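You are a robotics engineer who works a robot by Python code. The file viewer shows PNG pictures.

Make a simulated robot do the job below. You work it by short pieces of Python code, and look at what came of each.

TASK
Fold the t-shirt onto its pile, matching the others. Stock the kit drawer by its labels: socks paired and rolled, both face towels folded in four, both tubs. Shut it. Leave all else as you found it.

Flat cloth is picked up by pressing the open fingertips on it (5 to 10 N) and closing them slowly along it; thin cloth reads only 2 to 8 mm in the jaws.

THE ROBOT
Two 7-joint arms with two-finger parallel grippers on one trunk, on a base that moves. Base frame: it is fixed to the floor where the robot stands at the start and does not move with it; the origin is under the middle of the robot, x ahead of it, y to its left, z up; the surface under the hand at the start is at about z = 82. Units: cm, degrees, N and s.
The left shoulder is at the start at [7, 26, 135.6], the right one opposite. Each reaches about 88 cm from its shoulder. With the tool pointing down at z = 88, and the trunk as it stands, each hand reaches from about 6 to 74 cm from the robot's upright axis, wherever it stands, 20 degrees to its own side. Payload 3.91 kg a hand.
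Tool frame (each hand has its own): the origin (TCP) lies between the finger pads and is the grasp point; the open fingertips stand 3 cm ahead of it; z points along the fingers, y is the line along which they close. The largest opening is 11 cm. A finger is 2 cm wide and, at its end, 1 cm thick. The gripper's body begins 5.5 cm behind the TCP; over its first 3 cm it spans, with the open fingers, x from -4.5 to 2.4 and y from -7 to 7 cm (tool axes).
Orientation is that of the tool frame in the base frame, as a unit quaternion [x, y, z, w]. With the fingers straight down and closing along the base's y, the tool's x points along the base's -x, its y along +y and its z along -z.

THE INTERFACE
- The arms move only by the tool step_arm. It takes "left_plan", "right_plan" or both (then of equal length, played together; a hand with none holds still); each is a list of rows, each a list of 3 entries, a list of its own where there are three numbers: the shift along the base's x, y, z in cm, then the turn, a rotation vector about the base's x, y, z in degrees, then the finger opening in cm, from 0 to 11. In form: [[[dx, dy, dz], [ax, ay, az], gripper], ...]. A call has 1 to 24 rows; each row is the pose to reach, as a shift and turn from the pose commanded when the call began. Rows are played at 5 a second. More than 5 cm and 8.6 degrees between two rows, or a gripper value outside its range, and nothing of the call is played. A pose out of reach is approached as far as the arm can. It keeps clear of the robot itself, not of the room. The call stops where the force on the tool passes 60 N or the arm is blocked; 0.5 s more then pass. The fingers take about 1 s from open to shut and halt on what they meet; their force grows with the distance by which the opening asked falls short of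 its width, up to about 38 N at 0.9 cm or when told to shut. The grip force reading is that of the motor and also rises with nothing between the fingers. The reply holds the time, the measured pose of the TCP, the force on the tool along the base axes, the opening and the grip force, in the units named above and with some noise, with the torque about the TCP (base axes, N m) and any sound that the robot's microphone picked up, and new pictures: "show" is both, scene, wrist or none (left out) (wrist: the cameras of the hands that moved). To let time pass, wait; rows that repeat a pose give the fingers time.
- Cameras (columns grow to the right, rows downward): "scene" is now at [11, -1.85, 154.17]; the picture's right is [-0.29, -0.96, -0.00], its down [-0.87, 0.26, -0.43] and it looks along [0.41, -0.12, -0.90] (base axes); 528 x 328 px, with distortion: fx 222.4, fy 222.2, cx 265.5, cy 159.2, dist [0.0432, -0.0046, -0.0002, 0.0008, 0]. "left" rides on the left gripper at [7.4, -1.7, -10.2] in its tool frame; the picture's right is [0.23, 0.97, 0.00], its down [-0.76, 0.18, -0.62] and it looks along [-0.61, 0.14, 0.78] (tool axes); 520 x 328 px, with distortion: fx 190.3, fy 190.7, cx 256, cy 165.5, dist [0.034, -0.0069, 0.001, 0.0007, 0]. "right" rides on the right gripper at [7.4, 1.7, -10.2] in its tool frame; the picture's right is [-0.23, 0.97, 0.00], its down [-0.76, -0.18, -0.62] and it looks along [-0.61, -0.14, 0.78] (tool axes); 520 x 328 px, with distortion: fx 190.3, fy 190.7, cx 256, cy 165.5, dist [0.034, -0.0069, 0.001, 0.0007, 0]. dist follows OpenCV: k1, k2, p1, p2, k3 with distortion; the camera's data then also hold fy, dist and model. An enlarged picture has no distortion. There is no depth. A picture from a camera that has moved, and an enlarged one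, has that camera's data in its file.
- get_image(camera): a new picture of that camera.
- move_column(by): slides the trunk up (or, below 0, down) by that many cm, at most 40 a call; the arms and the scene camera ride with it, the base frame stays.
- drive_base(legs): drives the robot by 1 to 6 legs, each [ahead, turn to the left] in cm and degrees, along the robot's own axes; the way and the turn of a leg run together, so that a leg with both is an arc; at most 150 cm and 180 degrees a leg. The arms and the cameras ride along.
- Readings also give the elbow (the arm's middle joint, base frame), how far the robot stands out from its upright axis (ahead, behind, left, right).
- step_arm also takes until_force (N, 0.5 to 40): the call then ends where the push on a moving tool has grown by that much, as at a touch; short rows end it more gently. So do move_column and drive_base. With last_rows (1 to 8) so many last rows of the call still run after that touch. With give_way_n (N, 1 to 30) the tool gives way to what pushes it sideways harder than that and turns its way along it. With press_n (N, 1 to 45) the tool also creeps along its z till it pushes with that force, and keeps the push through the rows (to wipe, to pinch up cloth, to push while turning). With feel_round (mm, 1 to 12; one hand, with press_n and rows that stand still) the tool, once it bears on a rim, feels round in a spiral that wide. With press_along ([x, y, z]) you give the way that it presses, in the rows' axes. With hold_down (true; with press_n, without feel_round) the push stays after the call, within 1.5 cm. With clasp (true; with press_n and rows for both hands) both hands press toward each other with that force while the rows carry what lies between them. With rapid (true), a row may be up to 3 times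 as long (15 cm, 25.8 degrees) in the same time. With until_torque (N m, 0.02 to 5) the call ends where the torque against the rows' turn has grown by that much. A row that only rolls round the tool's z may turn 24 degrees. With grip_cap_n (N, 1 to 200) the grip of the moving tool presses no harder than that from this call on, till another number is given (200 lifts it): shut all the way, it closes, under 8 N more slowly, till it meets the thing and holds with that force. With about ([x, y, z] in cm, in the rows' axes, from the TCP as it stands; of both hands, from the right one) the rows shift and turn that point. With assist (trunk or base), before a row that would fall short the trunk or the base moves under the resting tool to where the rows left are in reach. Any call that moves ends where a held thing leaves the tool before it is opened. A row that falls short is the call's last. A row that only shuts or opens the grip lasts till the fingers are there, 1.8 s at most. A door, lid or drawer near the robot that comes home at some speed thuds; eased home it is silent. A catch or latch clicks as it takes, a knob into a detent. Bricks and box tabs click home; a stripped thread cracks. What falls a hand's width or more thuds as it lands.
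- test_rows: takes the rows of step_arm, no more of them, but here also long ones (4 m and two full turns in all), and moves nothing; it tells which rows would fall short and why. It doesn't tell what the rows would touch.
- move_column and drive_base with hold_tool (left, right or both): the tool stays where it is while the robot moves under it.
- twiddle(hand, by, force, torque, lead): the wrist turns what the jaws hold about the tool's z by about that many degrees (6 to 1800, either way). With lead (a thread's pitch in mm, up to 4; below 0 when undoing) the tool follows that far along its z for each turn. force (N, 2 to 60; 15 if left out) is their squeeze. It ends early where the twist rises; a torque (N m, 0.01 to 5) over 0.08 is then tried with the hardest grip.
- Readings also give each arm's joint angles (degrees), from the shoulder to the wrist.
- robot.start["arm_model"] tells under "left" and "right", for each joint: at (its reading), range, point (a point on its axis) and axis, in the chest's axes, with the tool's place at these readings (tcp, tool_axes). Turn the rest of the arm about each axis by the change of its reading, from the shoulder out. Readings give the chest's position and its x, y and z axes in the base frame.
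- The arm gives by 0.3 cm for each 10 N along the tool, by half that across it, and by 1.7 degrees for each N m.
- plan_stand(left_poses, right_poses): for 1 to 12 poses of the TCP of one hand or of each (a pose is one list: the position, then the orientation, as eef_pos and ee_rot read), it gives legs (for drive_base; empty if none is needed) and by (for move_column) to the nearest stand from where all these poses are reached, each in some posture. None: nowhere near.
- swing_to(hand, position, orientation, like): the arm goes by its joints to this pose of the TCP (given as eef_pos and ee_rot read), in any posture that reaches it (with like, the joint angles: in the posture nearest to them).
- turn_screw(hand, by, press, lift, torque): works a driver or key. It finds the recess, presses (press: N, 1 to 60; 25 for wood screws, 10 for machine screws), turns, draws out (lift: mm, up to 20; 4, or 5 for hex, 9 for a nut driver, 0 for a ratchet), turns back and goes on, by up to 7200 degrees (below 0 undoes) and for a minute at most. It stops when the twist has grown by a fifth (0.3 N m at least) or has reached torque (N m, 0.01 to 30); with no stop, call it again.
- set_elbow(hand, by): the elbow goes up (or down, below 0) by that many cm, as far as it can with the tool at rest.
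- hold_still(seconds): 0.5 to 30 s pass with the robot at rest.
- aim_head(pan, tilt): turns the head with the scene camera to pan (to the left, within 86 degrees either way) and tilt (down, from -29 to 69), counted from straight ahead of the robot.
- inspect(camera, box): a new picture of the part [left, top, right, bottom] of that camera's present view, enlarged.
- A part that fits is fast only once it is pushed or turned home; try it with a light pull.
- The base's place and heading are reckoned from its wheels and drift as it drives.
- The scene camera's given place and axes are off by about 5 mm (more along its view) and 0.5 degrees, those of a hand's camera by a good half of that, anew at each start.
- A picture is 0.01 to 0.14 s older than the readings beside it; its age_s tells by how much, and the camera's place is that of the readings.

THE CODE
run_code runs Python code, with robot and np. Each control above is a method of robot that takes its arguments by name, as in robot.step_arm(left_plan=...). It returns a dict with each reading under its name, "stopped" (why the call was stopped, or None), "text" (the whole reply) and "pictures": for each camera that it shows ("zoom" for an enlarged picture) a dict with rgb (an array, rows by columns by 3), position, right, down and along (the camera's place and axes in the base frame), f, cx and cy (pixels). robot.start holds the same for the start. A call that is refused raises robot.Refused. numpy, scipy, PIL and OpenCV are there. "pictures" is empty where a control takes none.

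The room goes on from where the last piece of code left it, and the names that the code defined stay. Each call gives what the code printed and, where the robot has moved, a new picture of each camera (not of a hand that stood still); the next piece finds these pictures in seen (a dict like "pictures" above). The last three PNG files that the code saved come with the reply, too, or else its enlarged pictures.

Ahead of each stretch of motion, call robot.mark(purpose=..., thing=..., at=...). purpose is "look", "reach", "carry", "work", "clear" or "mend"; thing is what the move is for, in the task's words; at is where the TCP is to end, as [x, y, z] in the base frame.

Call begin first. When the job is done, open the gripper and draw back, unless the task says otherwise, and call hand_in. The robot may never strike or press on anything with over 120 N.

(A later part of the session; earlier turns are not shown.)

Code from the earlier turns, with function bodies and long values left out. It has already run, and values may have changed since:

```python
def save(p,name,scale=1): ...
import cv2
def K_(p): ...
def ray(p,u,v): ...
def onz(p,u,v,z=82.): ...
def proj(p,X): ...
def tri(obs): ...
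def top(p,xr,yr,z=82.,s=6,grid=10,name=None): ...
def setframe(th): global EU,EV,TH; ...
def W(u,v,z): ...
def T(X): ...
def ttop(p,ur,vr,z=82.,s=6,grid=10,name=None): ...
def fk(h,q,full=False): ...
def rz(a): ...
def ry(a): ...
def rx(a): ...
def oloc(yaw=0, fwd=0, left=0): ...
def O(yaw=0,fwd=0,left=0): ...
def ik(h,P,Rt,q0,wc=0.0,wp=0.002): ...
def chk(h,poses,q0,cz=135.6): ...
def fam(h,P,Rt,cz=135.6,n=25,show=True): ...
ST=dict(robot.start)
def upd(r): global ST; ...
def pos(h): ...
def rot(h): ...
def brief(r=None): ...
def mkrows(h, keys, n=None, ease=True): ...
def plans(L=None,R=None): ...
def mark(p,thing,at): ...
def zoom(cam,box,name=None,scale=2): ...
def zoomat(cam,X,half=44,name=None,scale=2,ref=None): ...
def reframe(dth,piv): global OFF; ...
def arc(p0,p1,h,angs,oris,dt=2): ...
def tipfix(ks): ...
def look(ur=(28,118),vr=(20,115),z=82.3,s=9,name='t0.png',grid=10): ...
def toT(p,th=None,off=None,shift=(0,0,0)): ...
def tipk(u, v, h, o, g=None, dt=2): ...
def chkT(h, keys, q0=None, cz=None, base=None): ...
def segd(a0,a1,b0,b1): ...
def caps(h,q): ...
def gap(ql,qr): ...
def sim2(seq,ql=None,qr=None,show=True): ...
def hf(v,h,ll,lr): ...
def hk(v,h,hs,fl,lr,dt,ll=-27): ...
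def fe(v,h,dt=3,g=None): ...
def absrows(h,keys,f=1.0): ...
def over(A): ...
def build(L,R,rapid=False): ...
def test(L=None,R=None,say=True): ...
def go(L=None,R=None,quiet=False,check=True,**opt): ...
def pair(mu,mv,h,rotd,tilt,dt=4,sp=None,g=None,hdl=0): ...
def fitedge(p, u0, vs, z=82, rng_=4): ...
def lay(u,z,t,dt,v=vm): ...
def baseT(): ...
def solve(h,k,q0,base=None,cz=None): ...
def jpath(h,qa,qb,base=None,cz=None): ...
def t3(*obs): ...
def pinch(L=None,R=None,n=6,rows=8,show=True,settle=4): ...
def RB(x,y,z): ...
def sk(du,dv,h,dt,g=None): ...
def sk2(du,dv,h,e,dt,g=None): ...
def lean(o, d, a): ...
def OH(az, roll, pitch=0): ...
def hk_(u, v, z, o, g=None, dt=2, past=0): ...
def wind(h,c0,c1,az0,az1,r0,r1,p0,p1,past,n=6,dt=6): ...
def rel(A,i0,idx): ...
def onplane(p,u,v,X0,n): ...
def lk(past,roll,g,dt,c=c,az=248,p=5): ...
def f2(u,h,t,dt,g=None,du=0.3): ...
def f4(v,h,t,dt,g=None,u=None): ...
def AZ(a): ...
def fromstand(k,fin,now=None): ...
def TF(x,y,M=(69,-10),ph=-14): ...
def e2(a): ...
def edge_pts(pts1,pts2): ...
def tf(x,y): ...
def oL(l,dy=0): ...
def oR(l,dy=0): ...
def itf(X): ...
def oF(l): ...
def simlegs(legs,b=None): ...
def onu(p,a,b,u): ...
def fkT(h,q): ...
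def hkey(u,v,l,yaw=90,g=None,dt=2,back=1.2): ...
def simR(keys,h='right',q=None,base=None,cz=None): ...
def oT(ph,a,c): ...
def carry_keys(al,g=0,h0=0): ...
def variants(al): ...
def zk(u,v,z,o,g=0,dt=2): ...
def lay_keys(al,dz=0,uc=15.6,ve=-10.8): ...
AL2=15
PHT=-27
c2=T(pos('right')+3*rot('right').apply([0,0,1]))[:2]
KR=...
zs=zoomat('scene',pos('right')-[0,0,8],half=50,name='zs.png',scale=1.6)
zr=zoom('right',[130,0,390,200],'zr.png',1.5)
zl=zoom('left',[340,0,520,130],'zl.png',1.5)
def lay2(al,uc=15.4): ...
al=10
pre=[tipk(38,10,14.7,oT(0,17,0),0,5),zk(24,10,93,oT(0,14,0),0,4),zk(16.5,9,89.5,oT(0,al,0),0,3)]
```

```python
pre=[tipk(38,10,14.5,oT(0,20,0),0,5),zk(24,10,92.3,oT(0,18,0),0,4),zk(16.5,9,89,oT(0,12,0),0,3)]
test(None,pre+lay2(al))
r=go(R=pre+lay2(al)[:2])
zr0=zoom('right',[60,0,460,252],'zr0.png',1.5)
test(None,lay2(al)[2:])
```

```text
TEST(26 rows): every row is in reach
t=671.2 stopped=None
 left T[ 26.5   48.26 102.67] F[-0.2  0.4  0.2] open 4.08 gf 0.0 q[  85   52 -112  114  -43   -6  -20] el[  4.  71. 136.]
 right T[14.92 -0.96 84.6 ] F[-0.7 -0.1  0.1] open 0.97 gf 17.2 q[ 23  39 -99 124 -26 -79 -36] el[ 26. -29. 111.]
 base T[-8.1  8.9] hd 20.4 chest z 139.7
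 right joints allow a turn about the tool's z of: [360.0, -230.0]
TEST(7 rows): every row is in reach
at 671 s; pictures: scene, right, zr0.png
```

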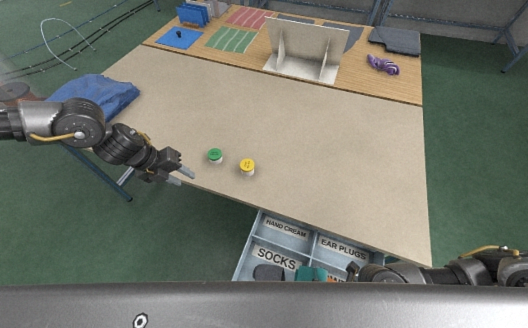

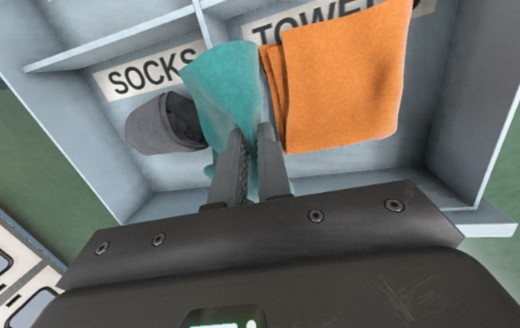

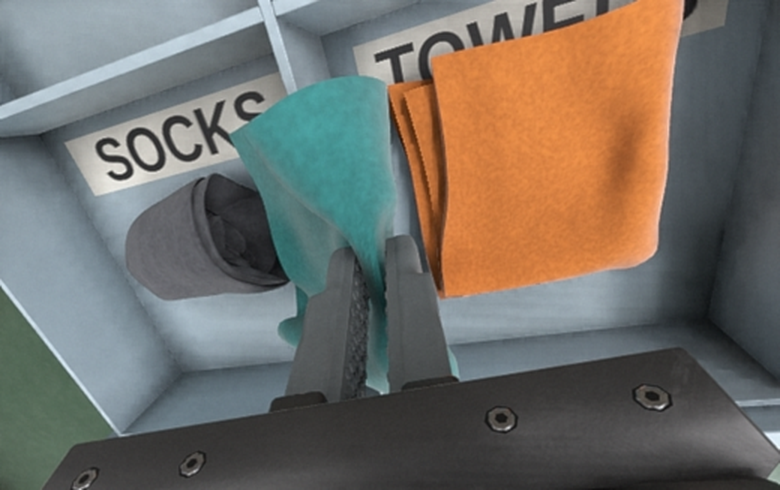

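```python
r=go(R=lay2(al,16.0)[2:])
zr=zoom('right',[60,0,460,252],'zr.png',1.8)
```

```text
t=673.7 stopped=None
 left T[ 26.54  48.22 102.68] F[-0.2  0.4  0.2] open 4.08 gf 0.0 q[  85   52 -112  115  -43   -6  -20] el[  4.  71. 136.]
 right T[ 15.52 -11.5   76.15] F[-0.4  0.1  0.4] open 0.96 gf 16.9 q[  29   46 -133  107   34  -48  -67] el[ 27. -33. 114.]
 base T[-8.1  8.9] hd 20.4 chest z 139.6
 right joints allow a turn about the tool's z of: [260.0, -110.0]
at 674 s; pictures: scene, right, zr.png
```

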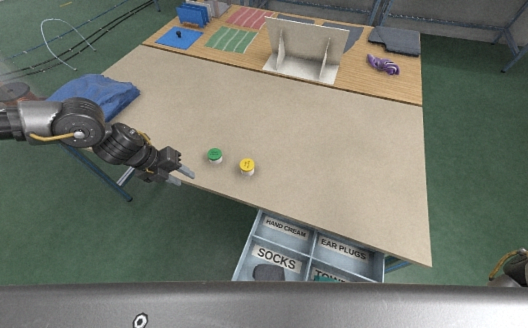

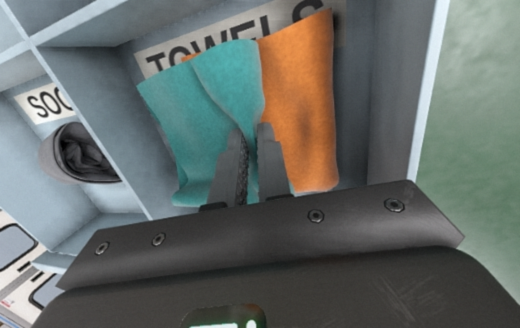

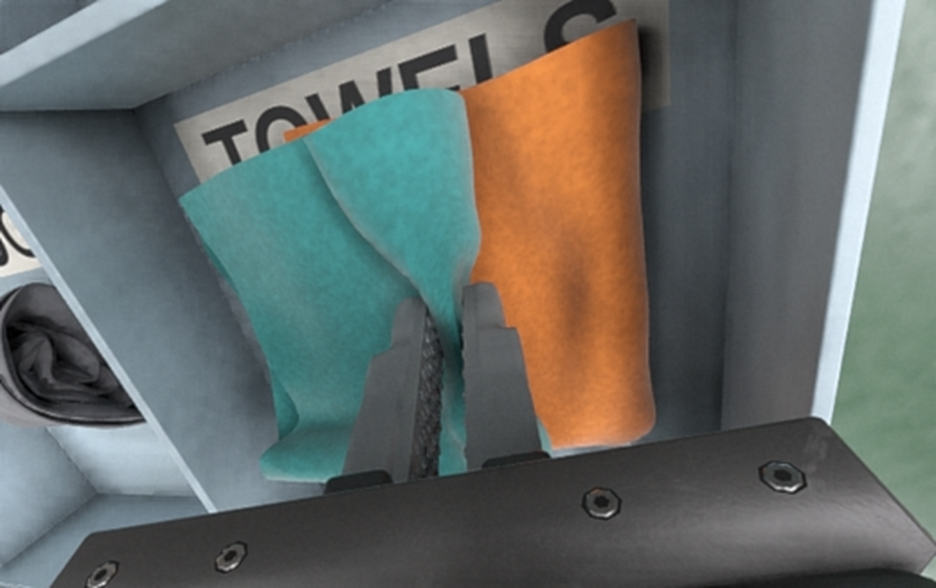

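```python
ks=[zk(16.2,-12.3,73.1,oT(0,al,13),0,3),zk(16.2,-13.4,74.0,oT(0,al,12),4.6,6),zk(16.2,-14.3,77,oT(0,al,10),4.8,2),zk(17,-11,83,oT(0,al+2,4),4.8,3)]
test(None,ks)
mark('clear','face towel',ks[-1][0])
r=go(R=ks)
zr=zoom('right',[110,10,390,186],'zr.png',1.8)
ttop(zr,(1,27),(-22,6),z=72,s=26,grid=2,name='tt.png')
```

```text
TEST(14 rows): every row is in reach
t=677.7 stopped=None
 left T[ 26.54  48.29 102.64] F[-0.1  0.6  0.2] open 4.08 gf 0.0 q[  85   52 -112  114  -43   -6  -20] el[  4.  71. 136.]
 right T[ 16.33 -11.22  85.97] F[-0.4 -0.5  0.3] open 4.87 gf 0.1 q[  16   49 -118  129   68  -72 -118] el[ 23. -36. 114.]
 base T[-8.1  8.9] hd 20.4 chest z 139.7
 right joints allow a turn about the tool's z of: [300.0, -60.0]
at 678 s; pictures: scene, right, zr.png, tt.png
```

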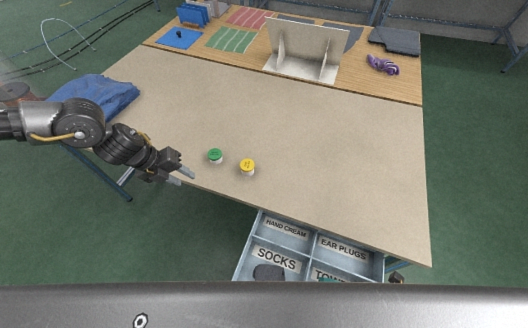

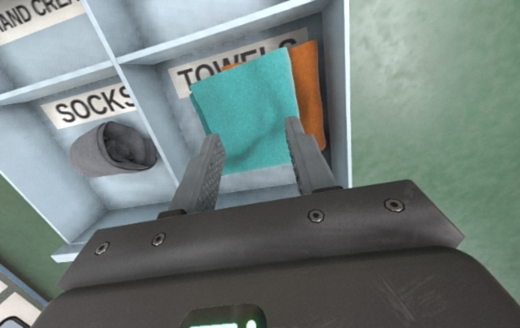

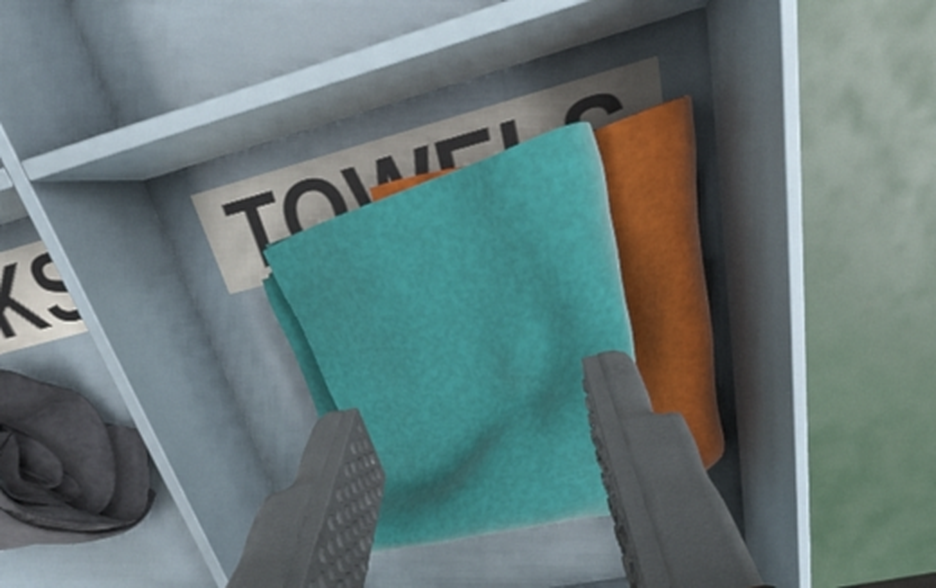

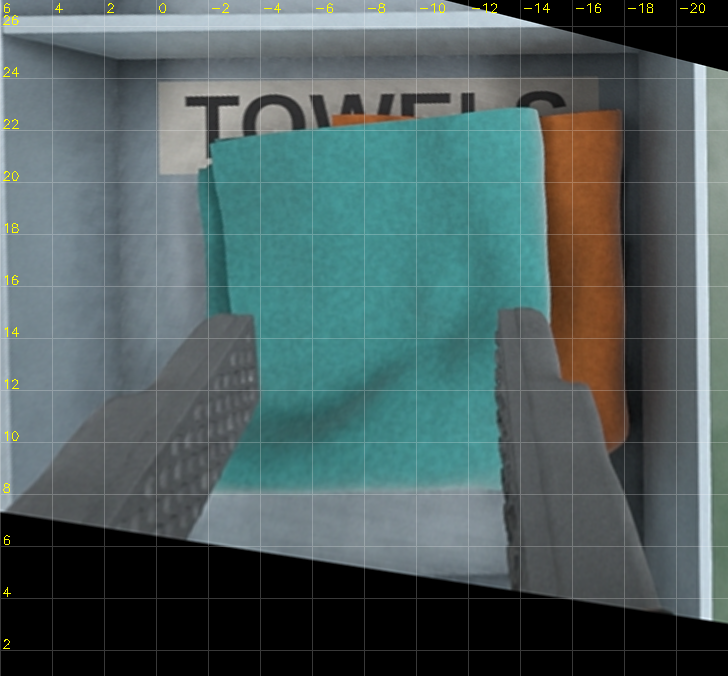

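```python
zt=zoom('scene',[190,130,278,185],'zs.png',2)
def lidc(p,col):
    hsv=cv2.cvtColor(p['rgb'],cv2.COLOR_RGB2HSV)
    m=((hsv[...,0]>18)&(hsv[...,0]<35)&(hsv[...,1]>130)&(hsv[...,2]>90)) if col=='y' else ((hsv[...,0]>58)&(hsv[...,0]<84)&(hsv[...,1]>125)&(hsv[...,2]>60))
    m=cv2.morphologyEx(m.astype(np.uint8),cv2.MORPH_CLOSE,np.ones((7,7),np.uint8))
    cs,_=cv2.findContours(m,cv2.RETR_EXTERNAL,cv2.CHAIN_APPROX_NONE); c=max(cs,key=cv2.contourArea)[:,0,:]
    P=np.array([T(onz(p,a,b_,86.2))[:2] for a,b_ in cv2.convexHull(c)[:,0,:]]); (x,y),(w,h),_=cv2.minAreaRect(P.astype(np.float32)); return np.array([x,y]),np.round([w,h],1)
Y,sy=lidc(zt,'y'); G,sg=lidc(zt,'g'); print(Y,sy,G,sg)
Y=Y-[0.3,0.4]; G=G-[0.3,0.4]
def oU(yaw,a=18): return lean(O(yaw),AZ(yaw),a)
KRt=[(W(26,-4,90),lean(O(110),AZ(5),16),7,4),(W(38,20,96),oU(45,20),8.5,6),(W(*Y,95),oU(48),8.5,3),(W(*Y,85.9),oU(48),8.5,3),(W(*Y,92),oU(45),0,2),(W(33,10,91),oU(15),0,4),(W(29.5,-7,86),oU(0),0,4),(W(30,-7,72.7),oU(0),0,4)]
test(None,KRt); simR(KRt)
for sgn,mid in ((1,290),(-1,100)):
    KLt=[(W(36,50,99),lean(O(mid),AZ(0),10),7,4),(W(*G,95),oU(10),8.5,3),(W(*G,85.9),oU(10),8.5,3),(W(*G,94),oU(8),0,2),(W(33,32,93),oU(0),0,4),(W(29.5,16,86),oU(0),0,4),(W(30,16,72.7),oU(0),0,4)]
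    test(KLt,None); simR(KLt,'left')
```

```text
[47.06 36.96] [6.3 5.7] [47.44 51.55] [6.  5.3]
TEST(64 rows): right hand would fall short: row 7, 8, 10, 11, 12, 13, 14, 15, 16 (row 7: the arm would meet the robot's body; short by 2.1 cm and 5.0 degrees; another posture of the arm reaches the last pose; with assist the robot looks for a place from which the rows are in reach)
[26 -4 90] [ 21  43 -98 130  62 -90 -57] 0.0 0.0
[38 20 96] [  20    4  -54  103   63 -100  -32] 0.0 0.0
[47 37 95] [ 34 -22 -25  56  21 -78 -16] 0.0 0.0
[47 37 86] [ 38 -21 -25  34   2 -59   3] 0.0 0.0
[47 37 92] [ 36 -17 -29  52  -6 -73  15] 0.0 0.0
[33 10 91] [  3  16 -42 115   3 -95  47] 0.0 0.0
[29 -7 86] [-20  27 -26 121   8 -80  48] 0.0 0.0
[30 -7 73] [-16  22 -29  93   8 -58  49] 0.0 0.0
TEST(78 rows): every row is in reach
[36 50 99] [  81   32 -106   92  -61  -14   57] 0.0 0.0
[47 51 95] [ 69  21 -87  60 -58 -22 111] 0.0 0.0
[47 51 86] [ 61  14 -90  41 -46 -17 100] 0.0 0.0
[47 51 94] [ 68  20 -87  58 -57 -21 107] 0.0 0.0
[33 32 93] [ 63  17 -96  99 -68 -43 144] 0.0 0.0
[30 16 86] [ 47  -3 -94  83 -67 -57 142] 0.0 0.0
[30 16 73] [  39   -7 -107   55  -31  -44  114] 0.0 0.0
TEST(88 rows): left hand would fall short: row 7, 8, 9, 10, 11, 12, 13, 14, 15, 16, 17, 18, 19, 20, 21, 22, 23, 24 (row 7: joint 3, 7 at its end (1 is at the shoulder); short by 3.0 cm and 22.0 degrees; another posture of the arm reaches the last pose; with assist the robot looks for a place from which the rows are in reach)
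[36 50 99] [  91   28 -125   94  -49   -8 -126] 0.0 0.0
[47 51 95] [  93    2 -147   82  -41  -17 -172] 5.0 27.0
[47 51 86] [  82    0 -147   70  -39  -19 -172] 6.0 31.2
[47 51 94] [  92    1 -147   81  -41  -19 -172] 5.4 28.8
[33 32 93] [  92  -11 -147  105  -41  -30 -172] 1.6 9.1
[30 16 86] [  76  -23 -143   90  -45  -32 -172] 1.0 4.2
[30 16 73] [  59  -23 -147   69  -43  -34 -172] 4.8 16.5
at 678 s; pictures: scene, zs.png
```

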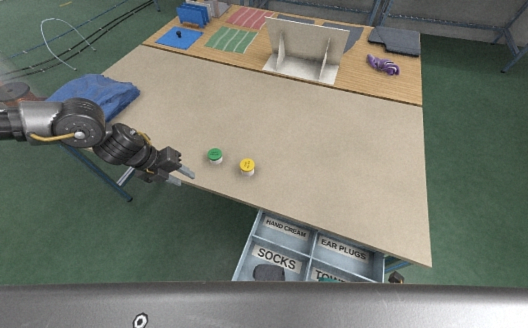

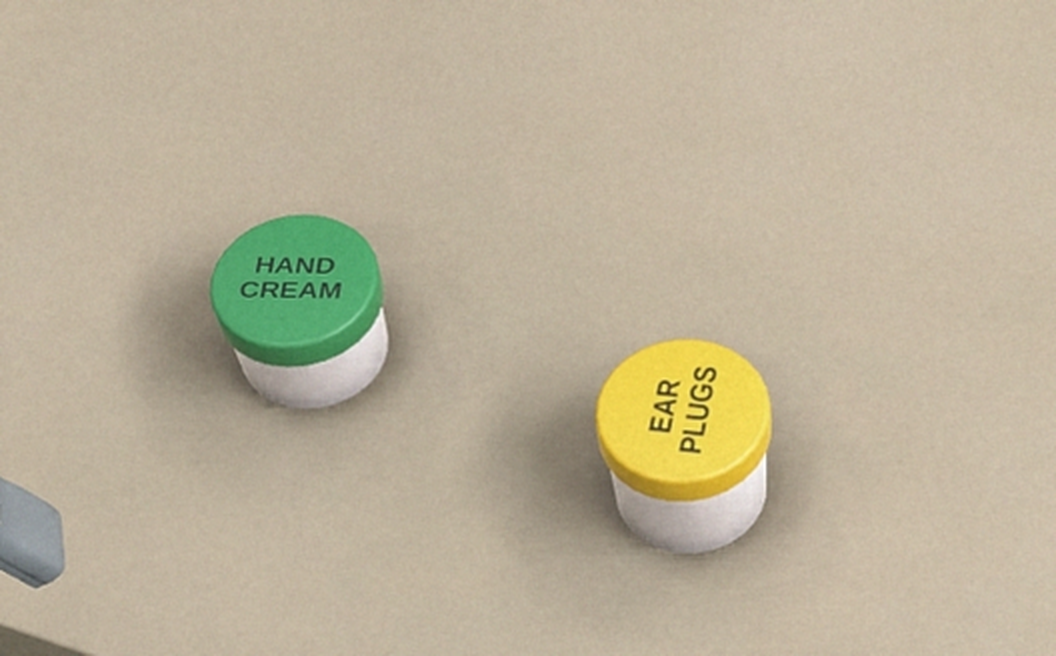

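```python
b=baseT(); b2=(b[0],b[1],-8.0)
ql=np.array(ST['left_joint angles'],float)
KLt=[(W(43,35,99),lean(O(270),AZ(0),10),7,4),(W(*Y,95),oU(-10),8.5,3),(W(*Y,85.9),oU(-10),8.5,3),(W(*Y,93),oU(-10),0,2),(W(35,15,92),oU(-10),0,4),(W(29.5,-5.5,86),oU(-10),0,4),(W(30,-5.5,72.7),oU(-10),0,4)]
simR(KLt,'left',base=b2)
mark('reach','tub',W(*Y,85.9))
r=upd(robot.drive_base(legs=[[0,-28]])); brief()
zd3=zoom('scene',[160,190,320,289],'zs.png',2)
zt=zoomat('scene',W(47,44,85),half=44,name='zt.png',scale=1.5)
```

```text
[43 35 99] [  83   48 -112  111  -62  -23   68] 0.0 0.0
[47 37 95] [ 68  52 -98 102 -53 -31 129] 0.0 0.0
[47 37 86] [ 56  47 -97  89 -39 -31 117] 0.0 0.0
[47 37 93] [ 62  52 -92 100 -52 -32 125] 0.0 0.0
[35 15 92] [ 55  20 -91 107 -84 -52 172] 0.1 0.5
[29 -5 86] [ 40  -9 -81  70 -71 -68 149] 0.0 0.0
[30 -6 73] [ 35 -14 -97  41 -30 -49 119] 0.0 0.0
t=679.6 stopped=None
 left T[ 41.15  27.28 102.59] F[0.1 0.6 0.2] open 4.08 gf 0.0 q[  85   52 -112  114  -43   -6  -20] el[ 32.  58. 136.]
 right T[  3.8  -20.22  85.99] F[-0.3 -0.1  0.5] open 4.87 gf 0.0 q[  16   49 -118  129   68  -72 -118] el[ -2. -45. 114.]
 base T[-8.   9.1] hd -8.4 chest z 139.7
at 680 s; pictures: scene, right, left, zs.png, zt.png
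```

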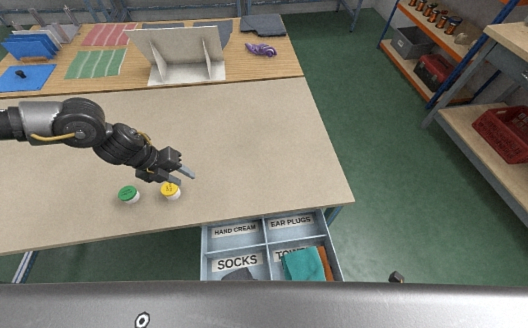

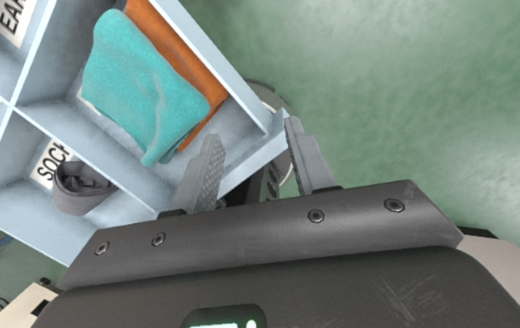

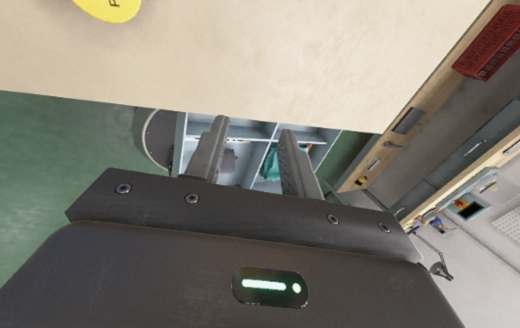

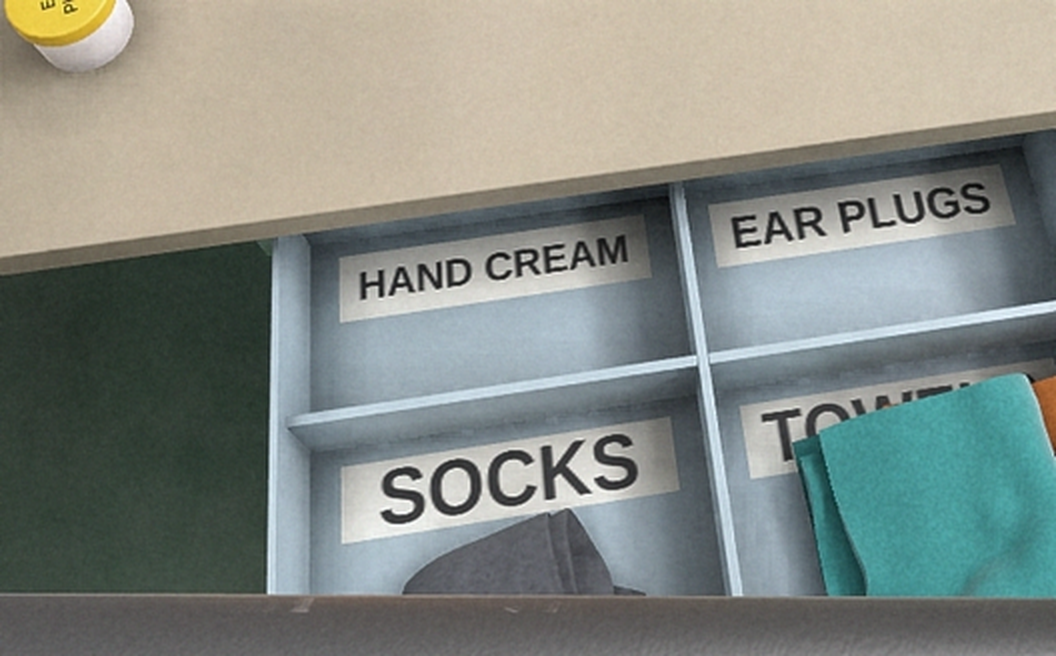

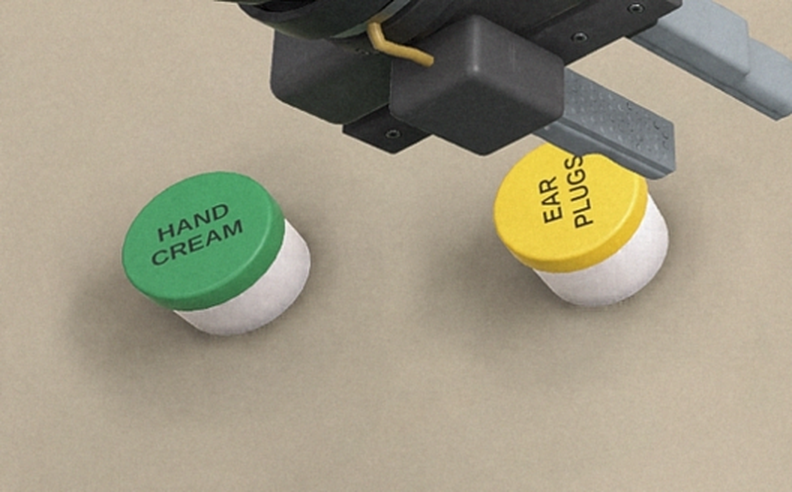

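```python
for nm,a,c,z in [('edge',0,258,82),('edge',680,163,82),('edge',1050,112,82),('cross top',295,421,75.7),('cross top',700,360,75.7),('cross top',1050,306,75.7),('centre top',676,186,75.7),('label',341,543,68.8),('label',678,491,68.8)]:
    print(nm,np.round(T(onz(zd3,a/2,c/2,z)),2))
Y,sy=lidc(zt,'y'); G,sg=lidc(zt,'g'); print(Y,sy,G,sg)
Y=Y-[0.3,0.3]; G=G-[0.3,0.3]
def oU(yaw,a=18): return lean(O(yaw),AZ(yaw),a)
pre=[(W(43,33,99),lean(O(270),AZ(-10),8),7,4),(W(*(Y-2.2*e2(-15)),93.5),oU(-15),8.5,5)]
rest=[(W(*Y,85.9),oU(-15),8.5,3),(W(*Y,90),oU(-15),0,2),(W(38,16,90),oU(-22),0,4),(W(30.5,-3,89),oU(-12),0,4),(W(29.5,-5.5,84),oU(-8),0,4),(W(30,-5.5,72.7),oU(-8),0,4)]
test(pre+rest,None); simR(pre+rest,'left')
```

```text
edge [34.56 39.84 82.  ]
edge [34.55  3.73 82.  ]
edge [ 34.5  -17.11  82.  ]
cross top [25.72 25.81 75.7 ]
cross top [25.7   3.92 75.7 ]
cross top [ 25.75 -15.86  75.7 ]
centre top [35.63  3.86 75.7 ]
label [20.64 24.75 68.8 ]
label [20.56  5.91 68.8 ]
[47.28 36.75] [6.4 5.2] [47.97 51.15] [6.1 5.6]
TEST(78 rows): left hand would fall short: row 24 (row 24: the arm would meet the robot's body; short by 2.4 cm and 0.0 degrees; the last pose is in reach with the trunk moved by -5.0 cm; with assist the robot looks for a place from which the rows are in reach)
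[43 33 99] [  83   46 -111  110  -62  -21   70] 0.0 0.0
[45 37 94] [ 65  55 -99 105 -48 -32 123] 0.0 0.0
[47 36 86] [ 56  48 -97  89 -38 -29 112] 0.0 0.0
[47 36 90] [ 58  51 -93  95 -46 -31 115] 0.0 0.0
[38 16 90] [ 57  26 -95 103 -64 -48 143] 0.0 0.0
[30 -3 89] [ 53  -8 -94  80 -80 -54 171] 0.0 0.1
[29 -5 84] [ 41 -10 -85  67 -65 -66 148] 0.0 0.0
[30 -6 73] [ 35 -15 -97  41 -29 -50 120] 0.0 0.0
at 680 s; pictures: scene
```

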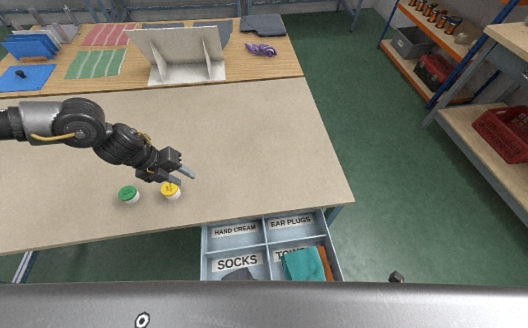

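```python
for v,yw in [(-4.5,-8),(-4,-14),(-3.5,-8),(-5,-18)]:
    rest=[(W(*Y,85.9),oU(-15),8.5,3),(W(*Y,90),oU(-15),0,2),(W(38,16,90),oU(-22),0,4),(W(30.5,-2,89),oU(-14),0,4),(W(29.5,v,84),oU(yw),0,4),(W(29.9,v,72.5),oU(yw),0,4)]
    print(v,yw,test(pre+rest,None,False)[:150])
```

```text
-4.5 -8 left hand would fall short: row 24 (row 24: the arm would meet the robot's body; short by 1.1 cm and 0.0 degrees; the last pose is in reach with the t
-4 -14 every row is in reach
-3.5 -8 every row is in reach
-5 -18 left hand would fall short: row 24 (row 24: the arm would meet the robot's body; short by 0.4 cm and 0.0 degrees; another posture of the arm reaches t
at 680 s; pictures: scene
```

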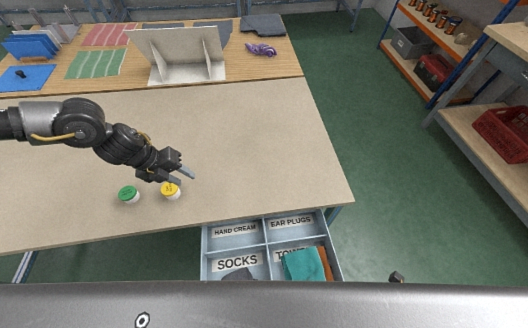

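```python
mark('reach','tub',W(*Y,85.9))
r=upd(robot.move_column(by=-5,hold_tool='right')); brief()
pre=[(W(43,32,96.5),lean(O(270),AZ(-10),8),7,4),(W(*(Y-2.2*e2(-15)),93.5),oU(-15),8.5,5)]
rest=[(W(*Y,85.9),oU(-15),8.5,3),(W(*Y,89.5),oU(-15),0,2),(W(38,16,89.5),oU(-24),0,4),(W(30.5,-2,88.5),oU(-18),0,4),(W(29.5,-5.5,83),oU(-10),0,4),(W(29.9,-5.5,72.5),oU(-8),0,4)]
t=test(pre+rest,None); simR(pre+rest,'left')
r=go(L=pre)
pl=robot.get_image(camera='left')['pictures']['left']
zl=zoom('left',[170,20,350,134],'zl.png',1.8)
print(lidc(zl,'y'))
ttop(pl,(40,54),(30,44),z=86.7,s=40,grid=1,name='tt.png')
```

```text
t=682.0 stopped=None
 left T[ 41.09  27.27 100.16] F[0.  0.4 0.2] open 4.08 gf 0.1 q[  85   52 -112  114  -43   -6  -20] el[ 32.  58. 134.]
 right T[  3.8  -20.22  86.02] F[-0.5  0.   0.1] open 4.87 gf 0.1 q[ -21   39  -67  135   84  -72 -171] el[-18. -38. 108.]
 base T[-8.   9.1] hd -8.4 chest z 137.3
 right hand out of reach, approached as far as the arm can: row 1
TEST(78 rows): every row is in reach
[43 32 96] [  83   44 -111  110  -63  -21   71] 0.0 0.0
[45 37 94] [  69   56 -100  108  -52  -31  126] 0.0 0.0
[47 36 86] [ 59  50 -98  93 -41 -30 115] 0.0 0.0
[47 36 90] [ 61  52 -94  98 -48 -31 118] 0.0 0.0
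[38 16 90] [ 62  26 -98 107 -66 -46 147] 0.0 0.0
[30 -2 88] [ 57  -6 -98  87 -81 -50 172] 0.0 0.1
[29 -5 83] [ 43 -10 -85  70 -70 -65 152] 0.0 0.0
[30 -6 72] [ 37 -12 -96  49 -36 -54 127] 0.0 0.0
t=687.2 stopped=None
 left T[44.83 37.06 93.5 ] F[-0.2  1.4 -0.2] open 8.52 gf 0.0 q[  72   55 -104  108  -50  -30  127] el[ 29.  60. 129.]
 right T[  3.81 -20.23  85.99] F[-0.3 -0.3  0.2] open 4.87 gf 0.0 q[ -21   39  -66  135   84  -72 -172] el[-18. -38. 108.]
 base T[-8.   9.1] hd -8.4 chest z 137.3
 left joints allow a turn about the tool's z of: [310.0, -50.0]
(array([46.72, 36.1 ]), array([6.4, 5.8]))
at 687 s; pictures: scene, left, zl.png, tt.png
```

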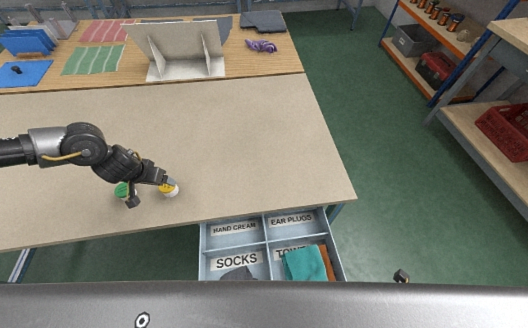

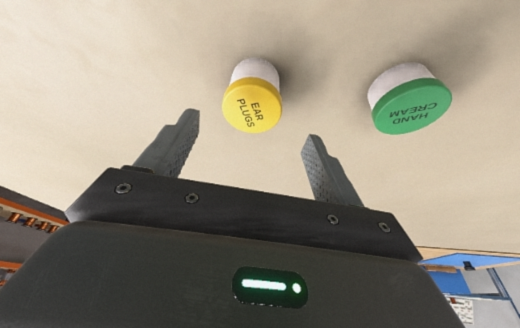

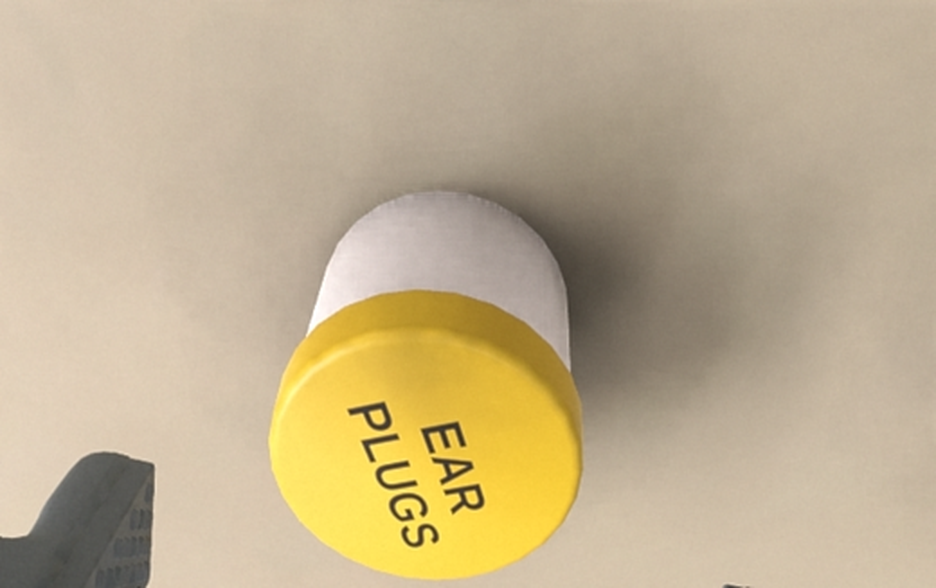

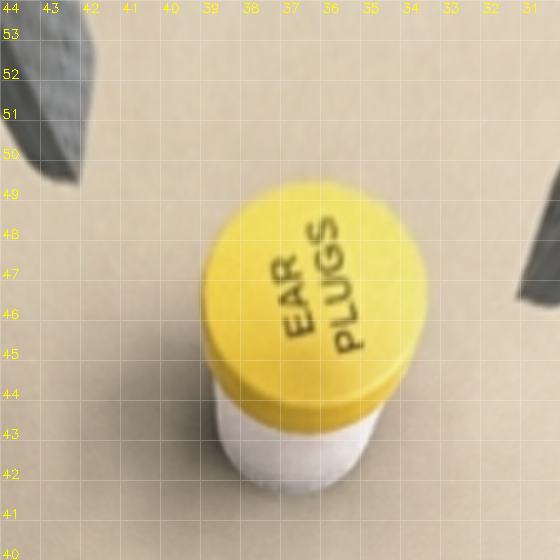

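```python
Gw,_=lidc(zoom('left',[340,40,490,150]),'g'); print(Gw)
Yc=np.array([46.6,36.15])
r=go(L=[(W(*Yc,85.9),oU(-15),8.0,6)],quiet=True)
r=go(L=[(None,None,0,2),(None,None,0,5)],grip_cap_n=14)
if r['left_gripper_force']<8: r=upd(robot.hold_still(seconds=1)); brief()
assert 5<ST['left_opening']<6.1
mark('carry','tub',W(29.9,-5.5,72.7))
r=go(L=[(W(*Yc,89),oU(-15),0,2),(W(38,16,89.5),oU(-24),0,6),(W(30.5,-2,88.5),oU(-18),0,5),(W(29.8,-5.3,86.5),oU(-12),0,2)])
pl=robot.get_image(camera='left')['pictures']['left']; save(pl,'l.png',2)
zs=zoom('scene',[220,170,360,257],'zs.png',1.6)
```

```text
[47.87 49.75]
t=692.5 stopped=None
 left T[46.67 36.12 85.89] F[-0.1  1.4  0.2] open 5.63 gf 11.2 q[  64   49 -106   94  -38  -29  118] el[ 30.  57. 124.]
 right T[  3.82 -20.22  85.98] F[-0.3 -0.3  0.3] open 4.87 gf 0.1 q[ -21   39  -66  135   84  -72 -172] el[-18. -38. 108.]
 base T[-8.   9.1] hd -8.4 chest z 137.3
 left_mean force: [0.0, 1.37, 0.01]
 right_mean force: [-0.3, -0.22, 0.38]
 left joints allow a turn about the tool's z of: [300.0, -60.0]
t=696.1 stopped=None
 left T[29.81 -5.37 86.47] F[ 0.1  1.5 -0.4] open 5.63 gf 11.6 q[ 54 -12 -97  75 -79 -52 171] el[ 30.  19. 116.]
 right T[  3.82 -20.26  85.96] F[-0.8 -0.3 -0.1] open 4.87 gf 0.1 q[ -21   40  -67  135   83  -72 -170] el[-17. -38. 108.]
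 base T[-8.   9.1] hd -8.4 chest z 137.3
 left joints allow a turn about the tool's z of: [360.0, -10.0]
at 696 s; pictures: scene, left, l.png, zs.png
```

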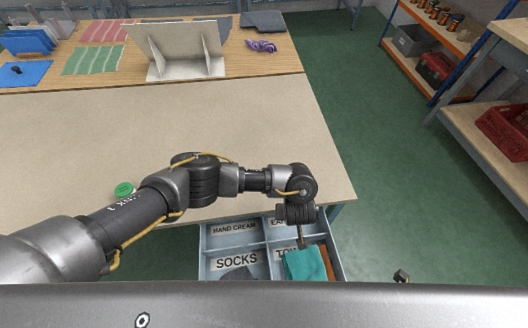

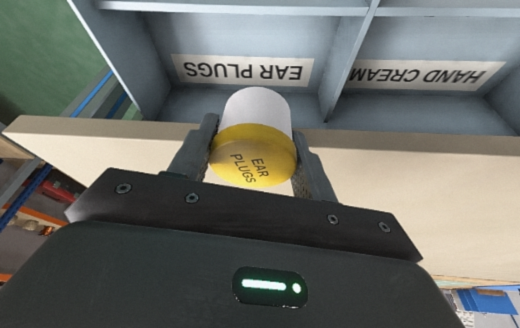

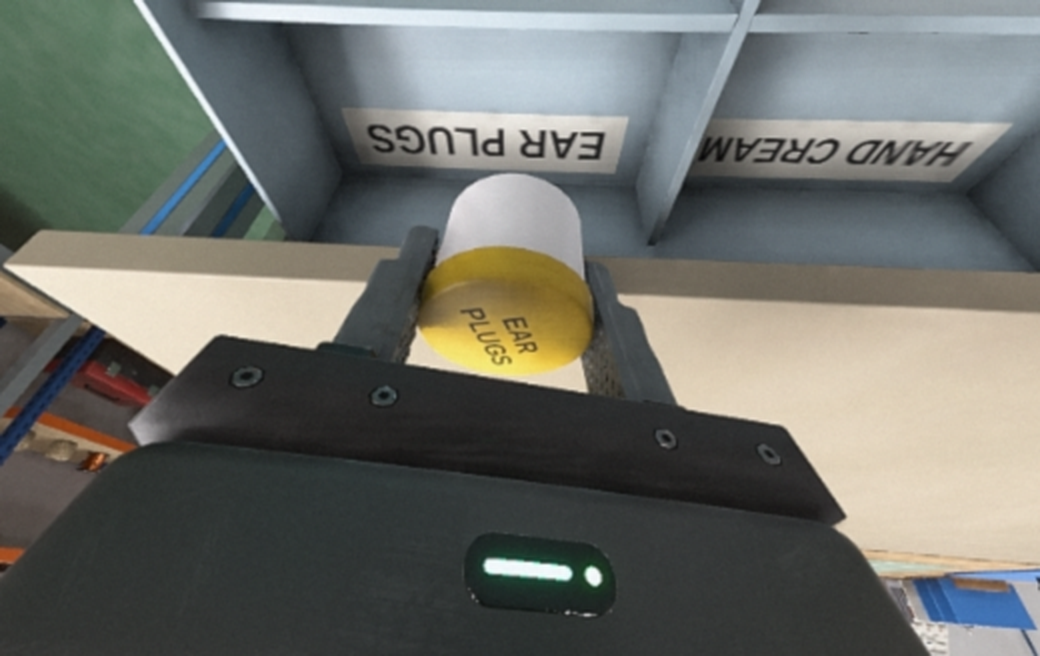

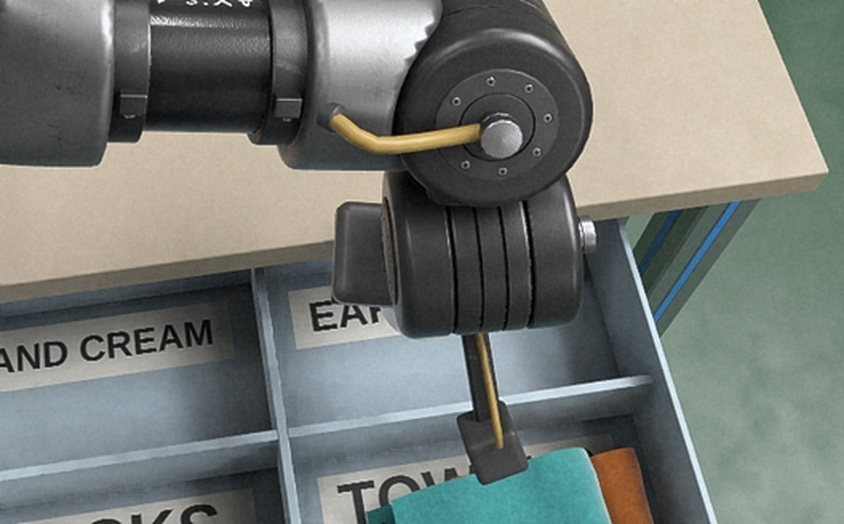

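```python
print('table edge',np.round(T(onz(pl,350,148,82)),2),np.round(T(onz(pl,150,141,82)),2),'divider far edge',np.round(T(onz(pl,250,12.5,75.7)),2),'centre div',np.round(T(onz(pl,369,12,75.7)),2))
ks=[(W(29.9,-5.3,80),oU(-9),0,3),(W(29.9,-5.3,74.2),oU(-8),0,3)]
test(ks+[(W(29.9,-5.3,72.2),oU(-8),0,3)],None)
r=go(L=ks)
if not r['stopped']:
    r=go(L=[(W(29.9,-5.3,72.2),oU(-8),0,6)],until_force=3)
zl=zoom('left',[130,20,390,200],'zl.png',1.6)
```

```text
table edge [33.43  3.37 82.  ] [ 34.01 -16.02  82.  ] divider far edge [25.34 -6.44 75.7 ] centre div [25.11  2.56 75.7 ]
TEST(9 rows): every row is in reach
t=697.7 stopped=None
 left T[30.   -5.31 74.17] F[ 0.2  1.4 -0.6] open 5.63 gf 11.9 q[  41  -12 -100   53  -43  -52  138] el[ 24.  19. 110.]
 right T[  3.82 -20.3   85.95] F[-0.8  0.1  0.2] open 4.87 gf 0.0 q[ -21   39  -67  135   84  -72 -171] el[-18. -38. 108.]
 base T[-8.   9.1] hd -8.4 chest z 137.3
 left joints allow a turn about the tool's z of: [50.0, -80.0]
STOPPED stopped in row 6 (left hand): the force on the tool changed by as much as was asked; the commanded pose now lies on the row's line, as far along as the tool got
t=699.7 stopped=stopped in row 6 (left hand): the force on the tool changed by as much as was asked; the commanded pose now lies on the row's line, as far along as the tool got
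 left T[29.82 -5.3  72.4 ] F[-0.2  0.   0.6] open 5.63 gf 11.6 q[  40  -14 -102   48  -39  -50  135] el[ 23.  19. 109.]
 right T[  3.82 -20.26  85.96] F[-0.2  0.   0. ] open 4.87 gf 0.1 q[ -21   39  -67  135   84  -72 -171] el[-18. -38. 108.]
 base T[-8.   9.1] hd -8.4 chest z 137.3
 left joints allow a turn about the tool's z of: [10.0, -70.0]
 stopped in row 6 (left hand): the force on the tool changed by as much as was asked; the commanded pose now lies on the row's line, as far along as the tool got
at 700 s; pictures: scene, left, zl.png
```

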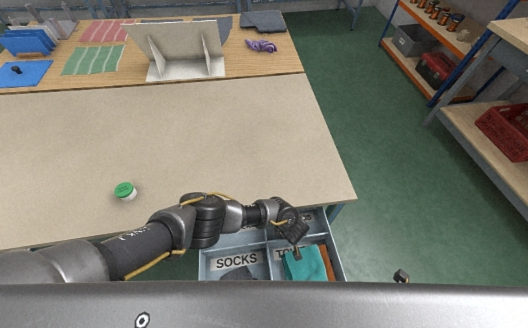

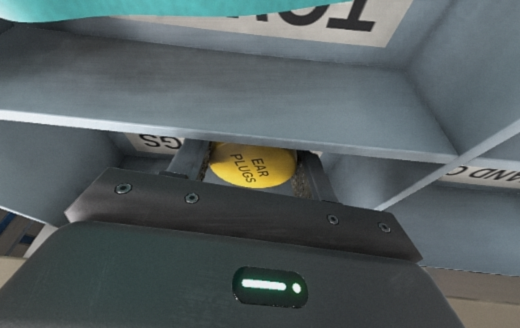

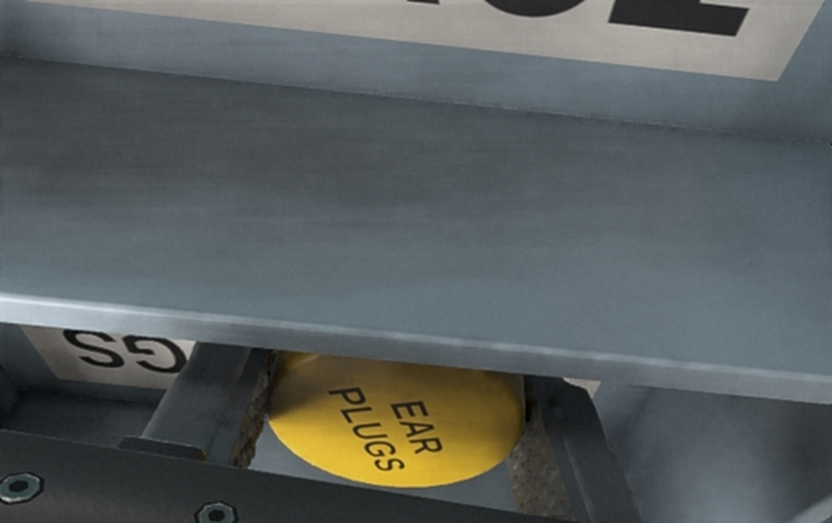

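```python
mark('clear','tub',W(29.4,-5,84))
r=go(L=[(None,None,7.6,3),(W(29.5,-5.3,78.5),oU(-8),7.6,2),(W(29.3,-4,85),oU(-12),7.8,2)],quiet=True)
pl1=robot.get_image(camera='left')['pictures']['left']; save(pl1,'l1.png',1.6)
Gp=np.array([47.4,50.6])
mark('reach','tub',W(*Gp,85.9))
r=go(L=[(W(31,6,89.5),oU(-20),8,3),(W(39,30,92.5),oU(-15),8.3,6),(W(*(Gp-2.2*e2(0)),93.5),oU(0),8.3,5)])
pl=robot.get_image(camera='left')['pictures']['left']
ttop(pl,(40,54),(44,58),z=86.7,s=40,grid=1,name='tt.png')
```

```text
t=707.4 stopped=None
 left T[45.2  50.64 93.5 ] F[-0.1  0.   0. ] open 8.23 gf 0.0 q[  15    0   41  104   -3 -100  -30] el[ 15.  34. 101.]
 right T[  3.83 -20.22  85.98] F[-0.6 -0.2  0.5] open 4.87 gf 0.1 q[ -21   39  -66  135   84  -72 -172] el[-18. -38. 108.]
 base T[-8.   9.1] hd -8.4 chest z 137.2
 left joints allow a turn about the tool's z of: [180.0, -250.0]
at 707 s; pictures: scene, left, l1.png, tt.png
```

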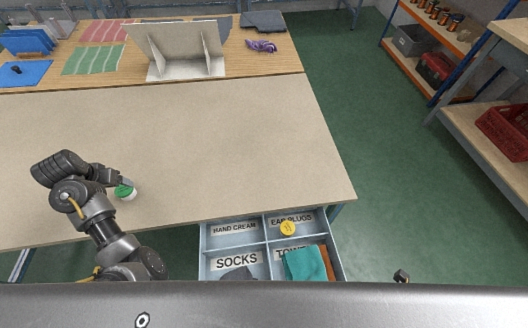

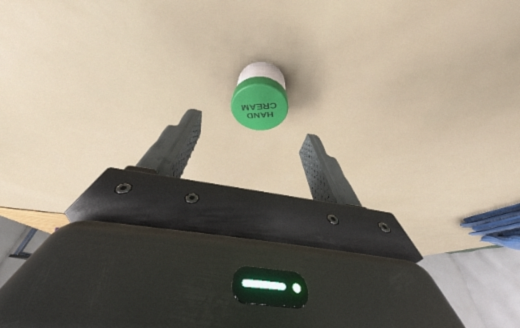

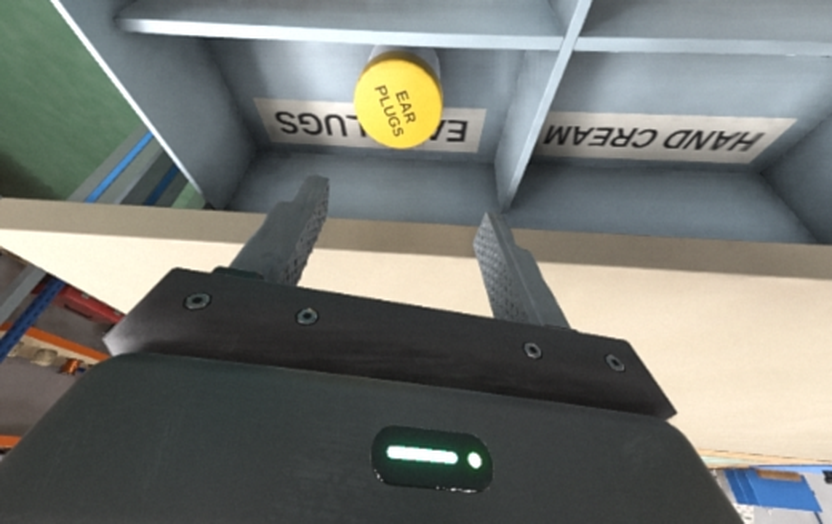

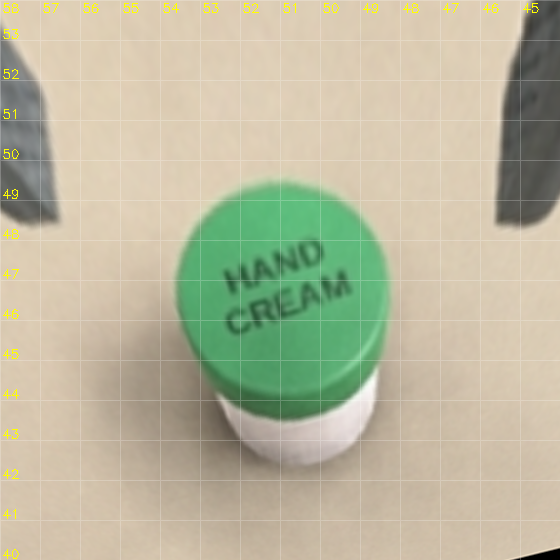

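```python
Gc=np.array([47.05,50.97])
rest=[(W(*Gc,89),oU(0),0,2),(W(37,30,89.5),oU(0),0,6),(W(30,16,88),oU(0),0,4),(W(29.6,14.5,86),oU(0),0,2)]
low=[(W(29.6,14.5,80),oU(0),0,3),(W(29.6,14.5,73.6),oU(0),0,3)]
t=test([(W(*Gc,85.75),oU(0),8.0,6)]+rest+low+[(W(29.6,14.5,71.8),oU(0),0,3)],None)
assert 'every row' in t
r=go(L=[(W(*Gc,85.75),oU(0),7.8,6)],quiet=True)
r=go(L=[(None,None,0,2),(None,None,0,5)],grip_cap_n=14)
if r['left_gripper_force']<8: r=upd(robot.hold_still(seconds=1)); brief()
assert 4.8<ST['left_opening']<6.1
mark('carry','tub',W(29.6,14.5,72.3))
r=go(L=rest)
pl=robot.get_image(camera='left')['pictures']['left']; save(pl,'l.png',2)
```

```text
TEST(31 rows): every row is in reach
t=713.1 stopped=None
 left T[47.07 50.9  85.74] F[-0.4  0.2  0.3] open 5.71 gf 11.3 q[ 15   0  42  89  -3 -85 -31] el[ 15.  34. 101.]
 right T[  3.81 -20.24  85.97] F[-0.8 -0.2  0.3] open 4.87 gf 0.1 q[ -21   39  -66  135   84  -72 -172] el[-18. -38. 108.]
 base T[-8.   9.1] hd -8.4 chest z 137.2
 left_mean force: [-0.21, 0.04, 0.2]
 right_mean force: [-0.8, -0.32, 0.2]
 left joints allow a turn about the tool's z of: [270.0, -350.0]
t=716.6 stopped=None
 left T[29.63 14.5  86.  ] F[ 0.   0.  -0.9] open 5.71 gf 11.2 q[  5  17 -50 112  -7 -94  67] el[  9.  42. 101.]
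 right T[  3.82 -20.25  85.97] F[-1.1 -0.1  0.4] open 4.87 gf 0.1 q[ -21   39  -66  135   84  -72 -172] el[-18. -38. 108.]
 base T[-8.   9.1] hd -8.4 chest z 137.2
 left joints allow a turn about the tool's z of: [270.0, -150.0]
at 717 s; pictures: scene, left, l.png
```

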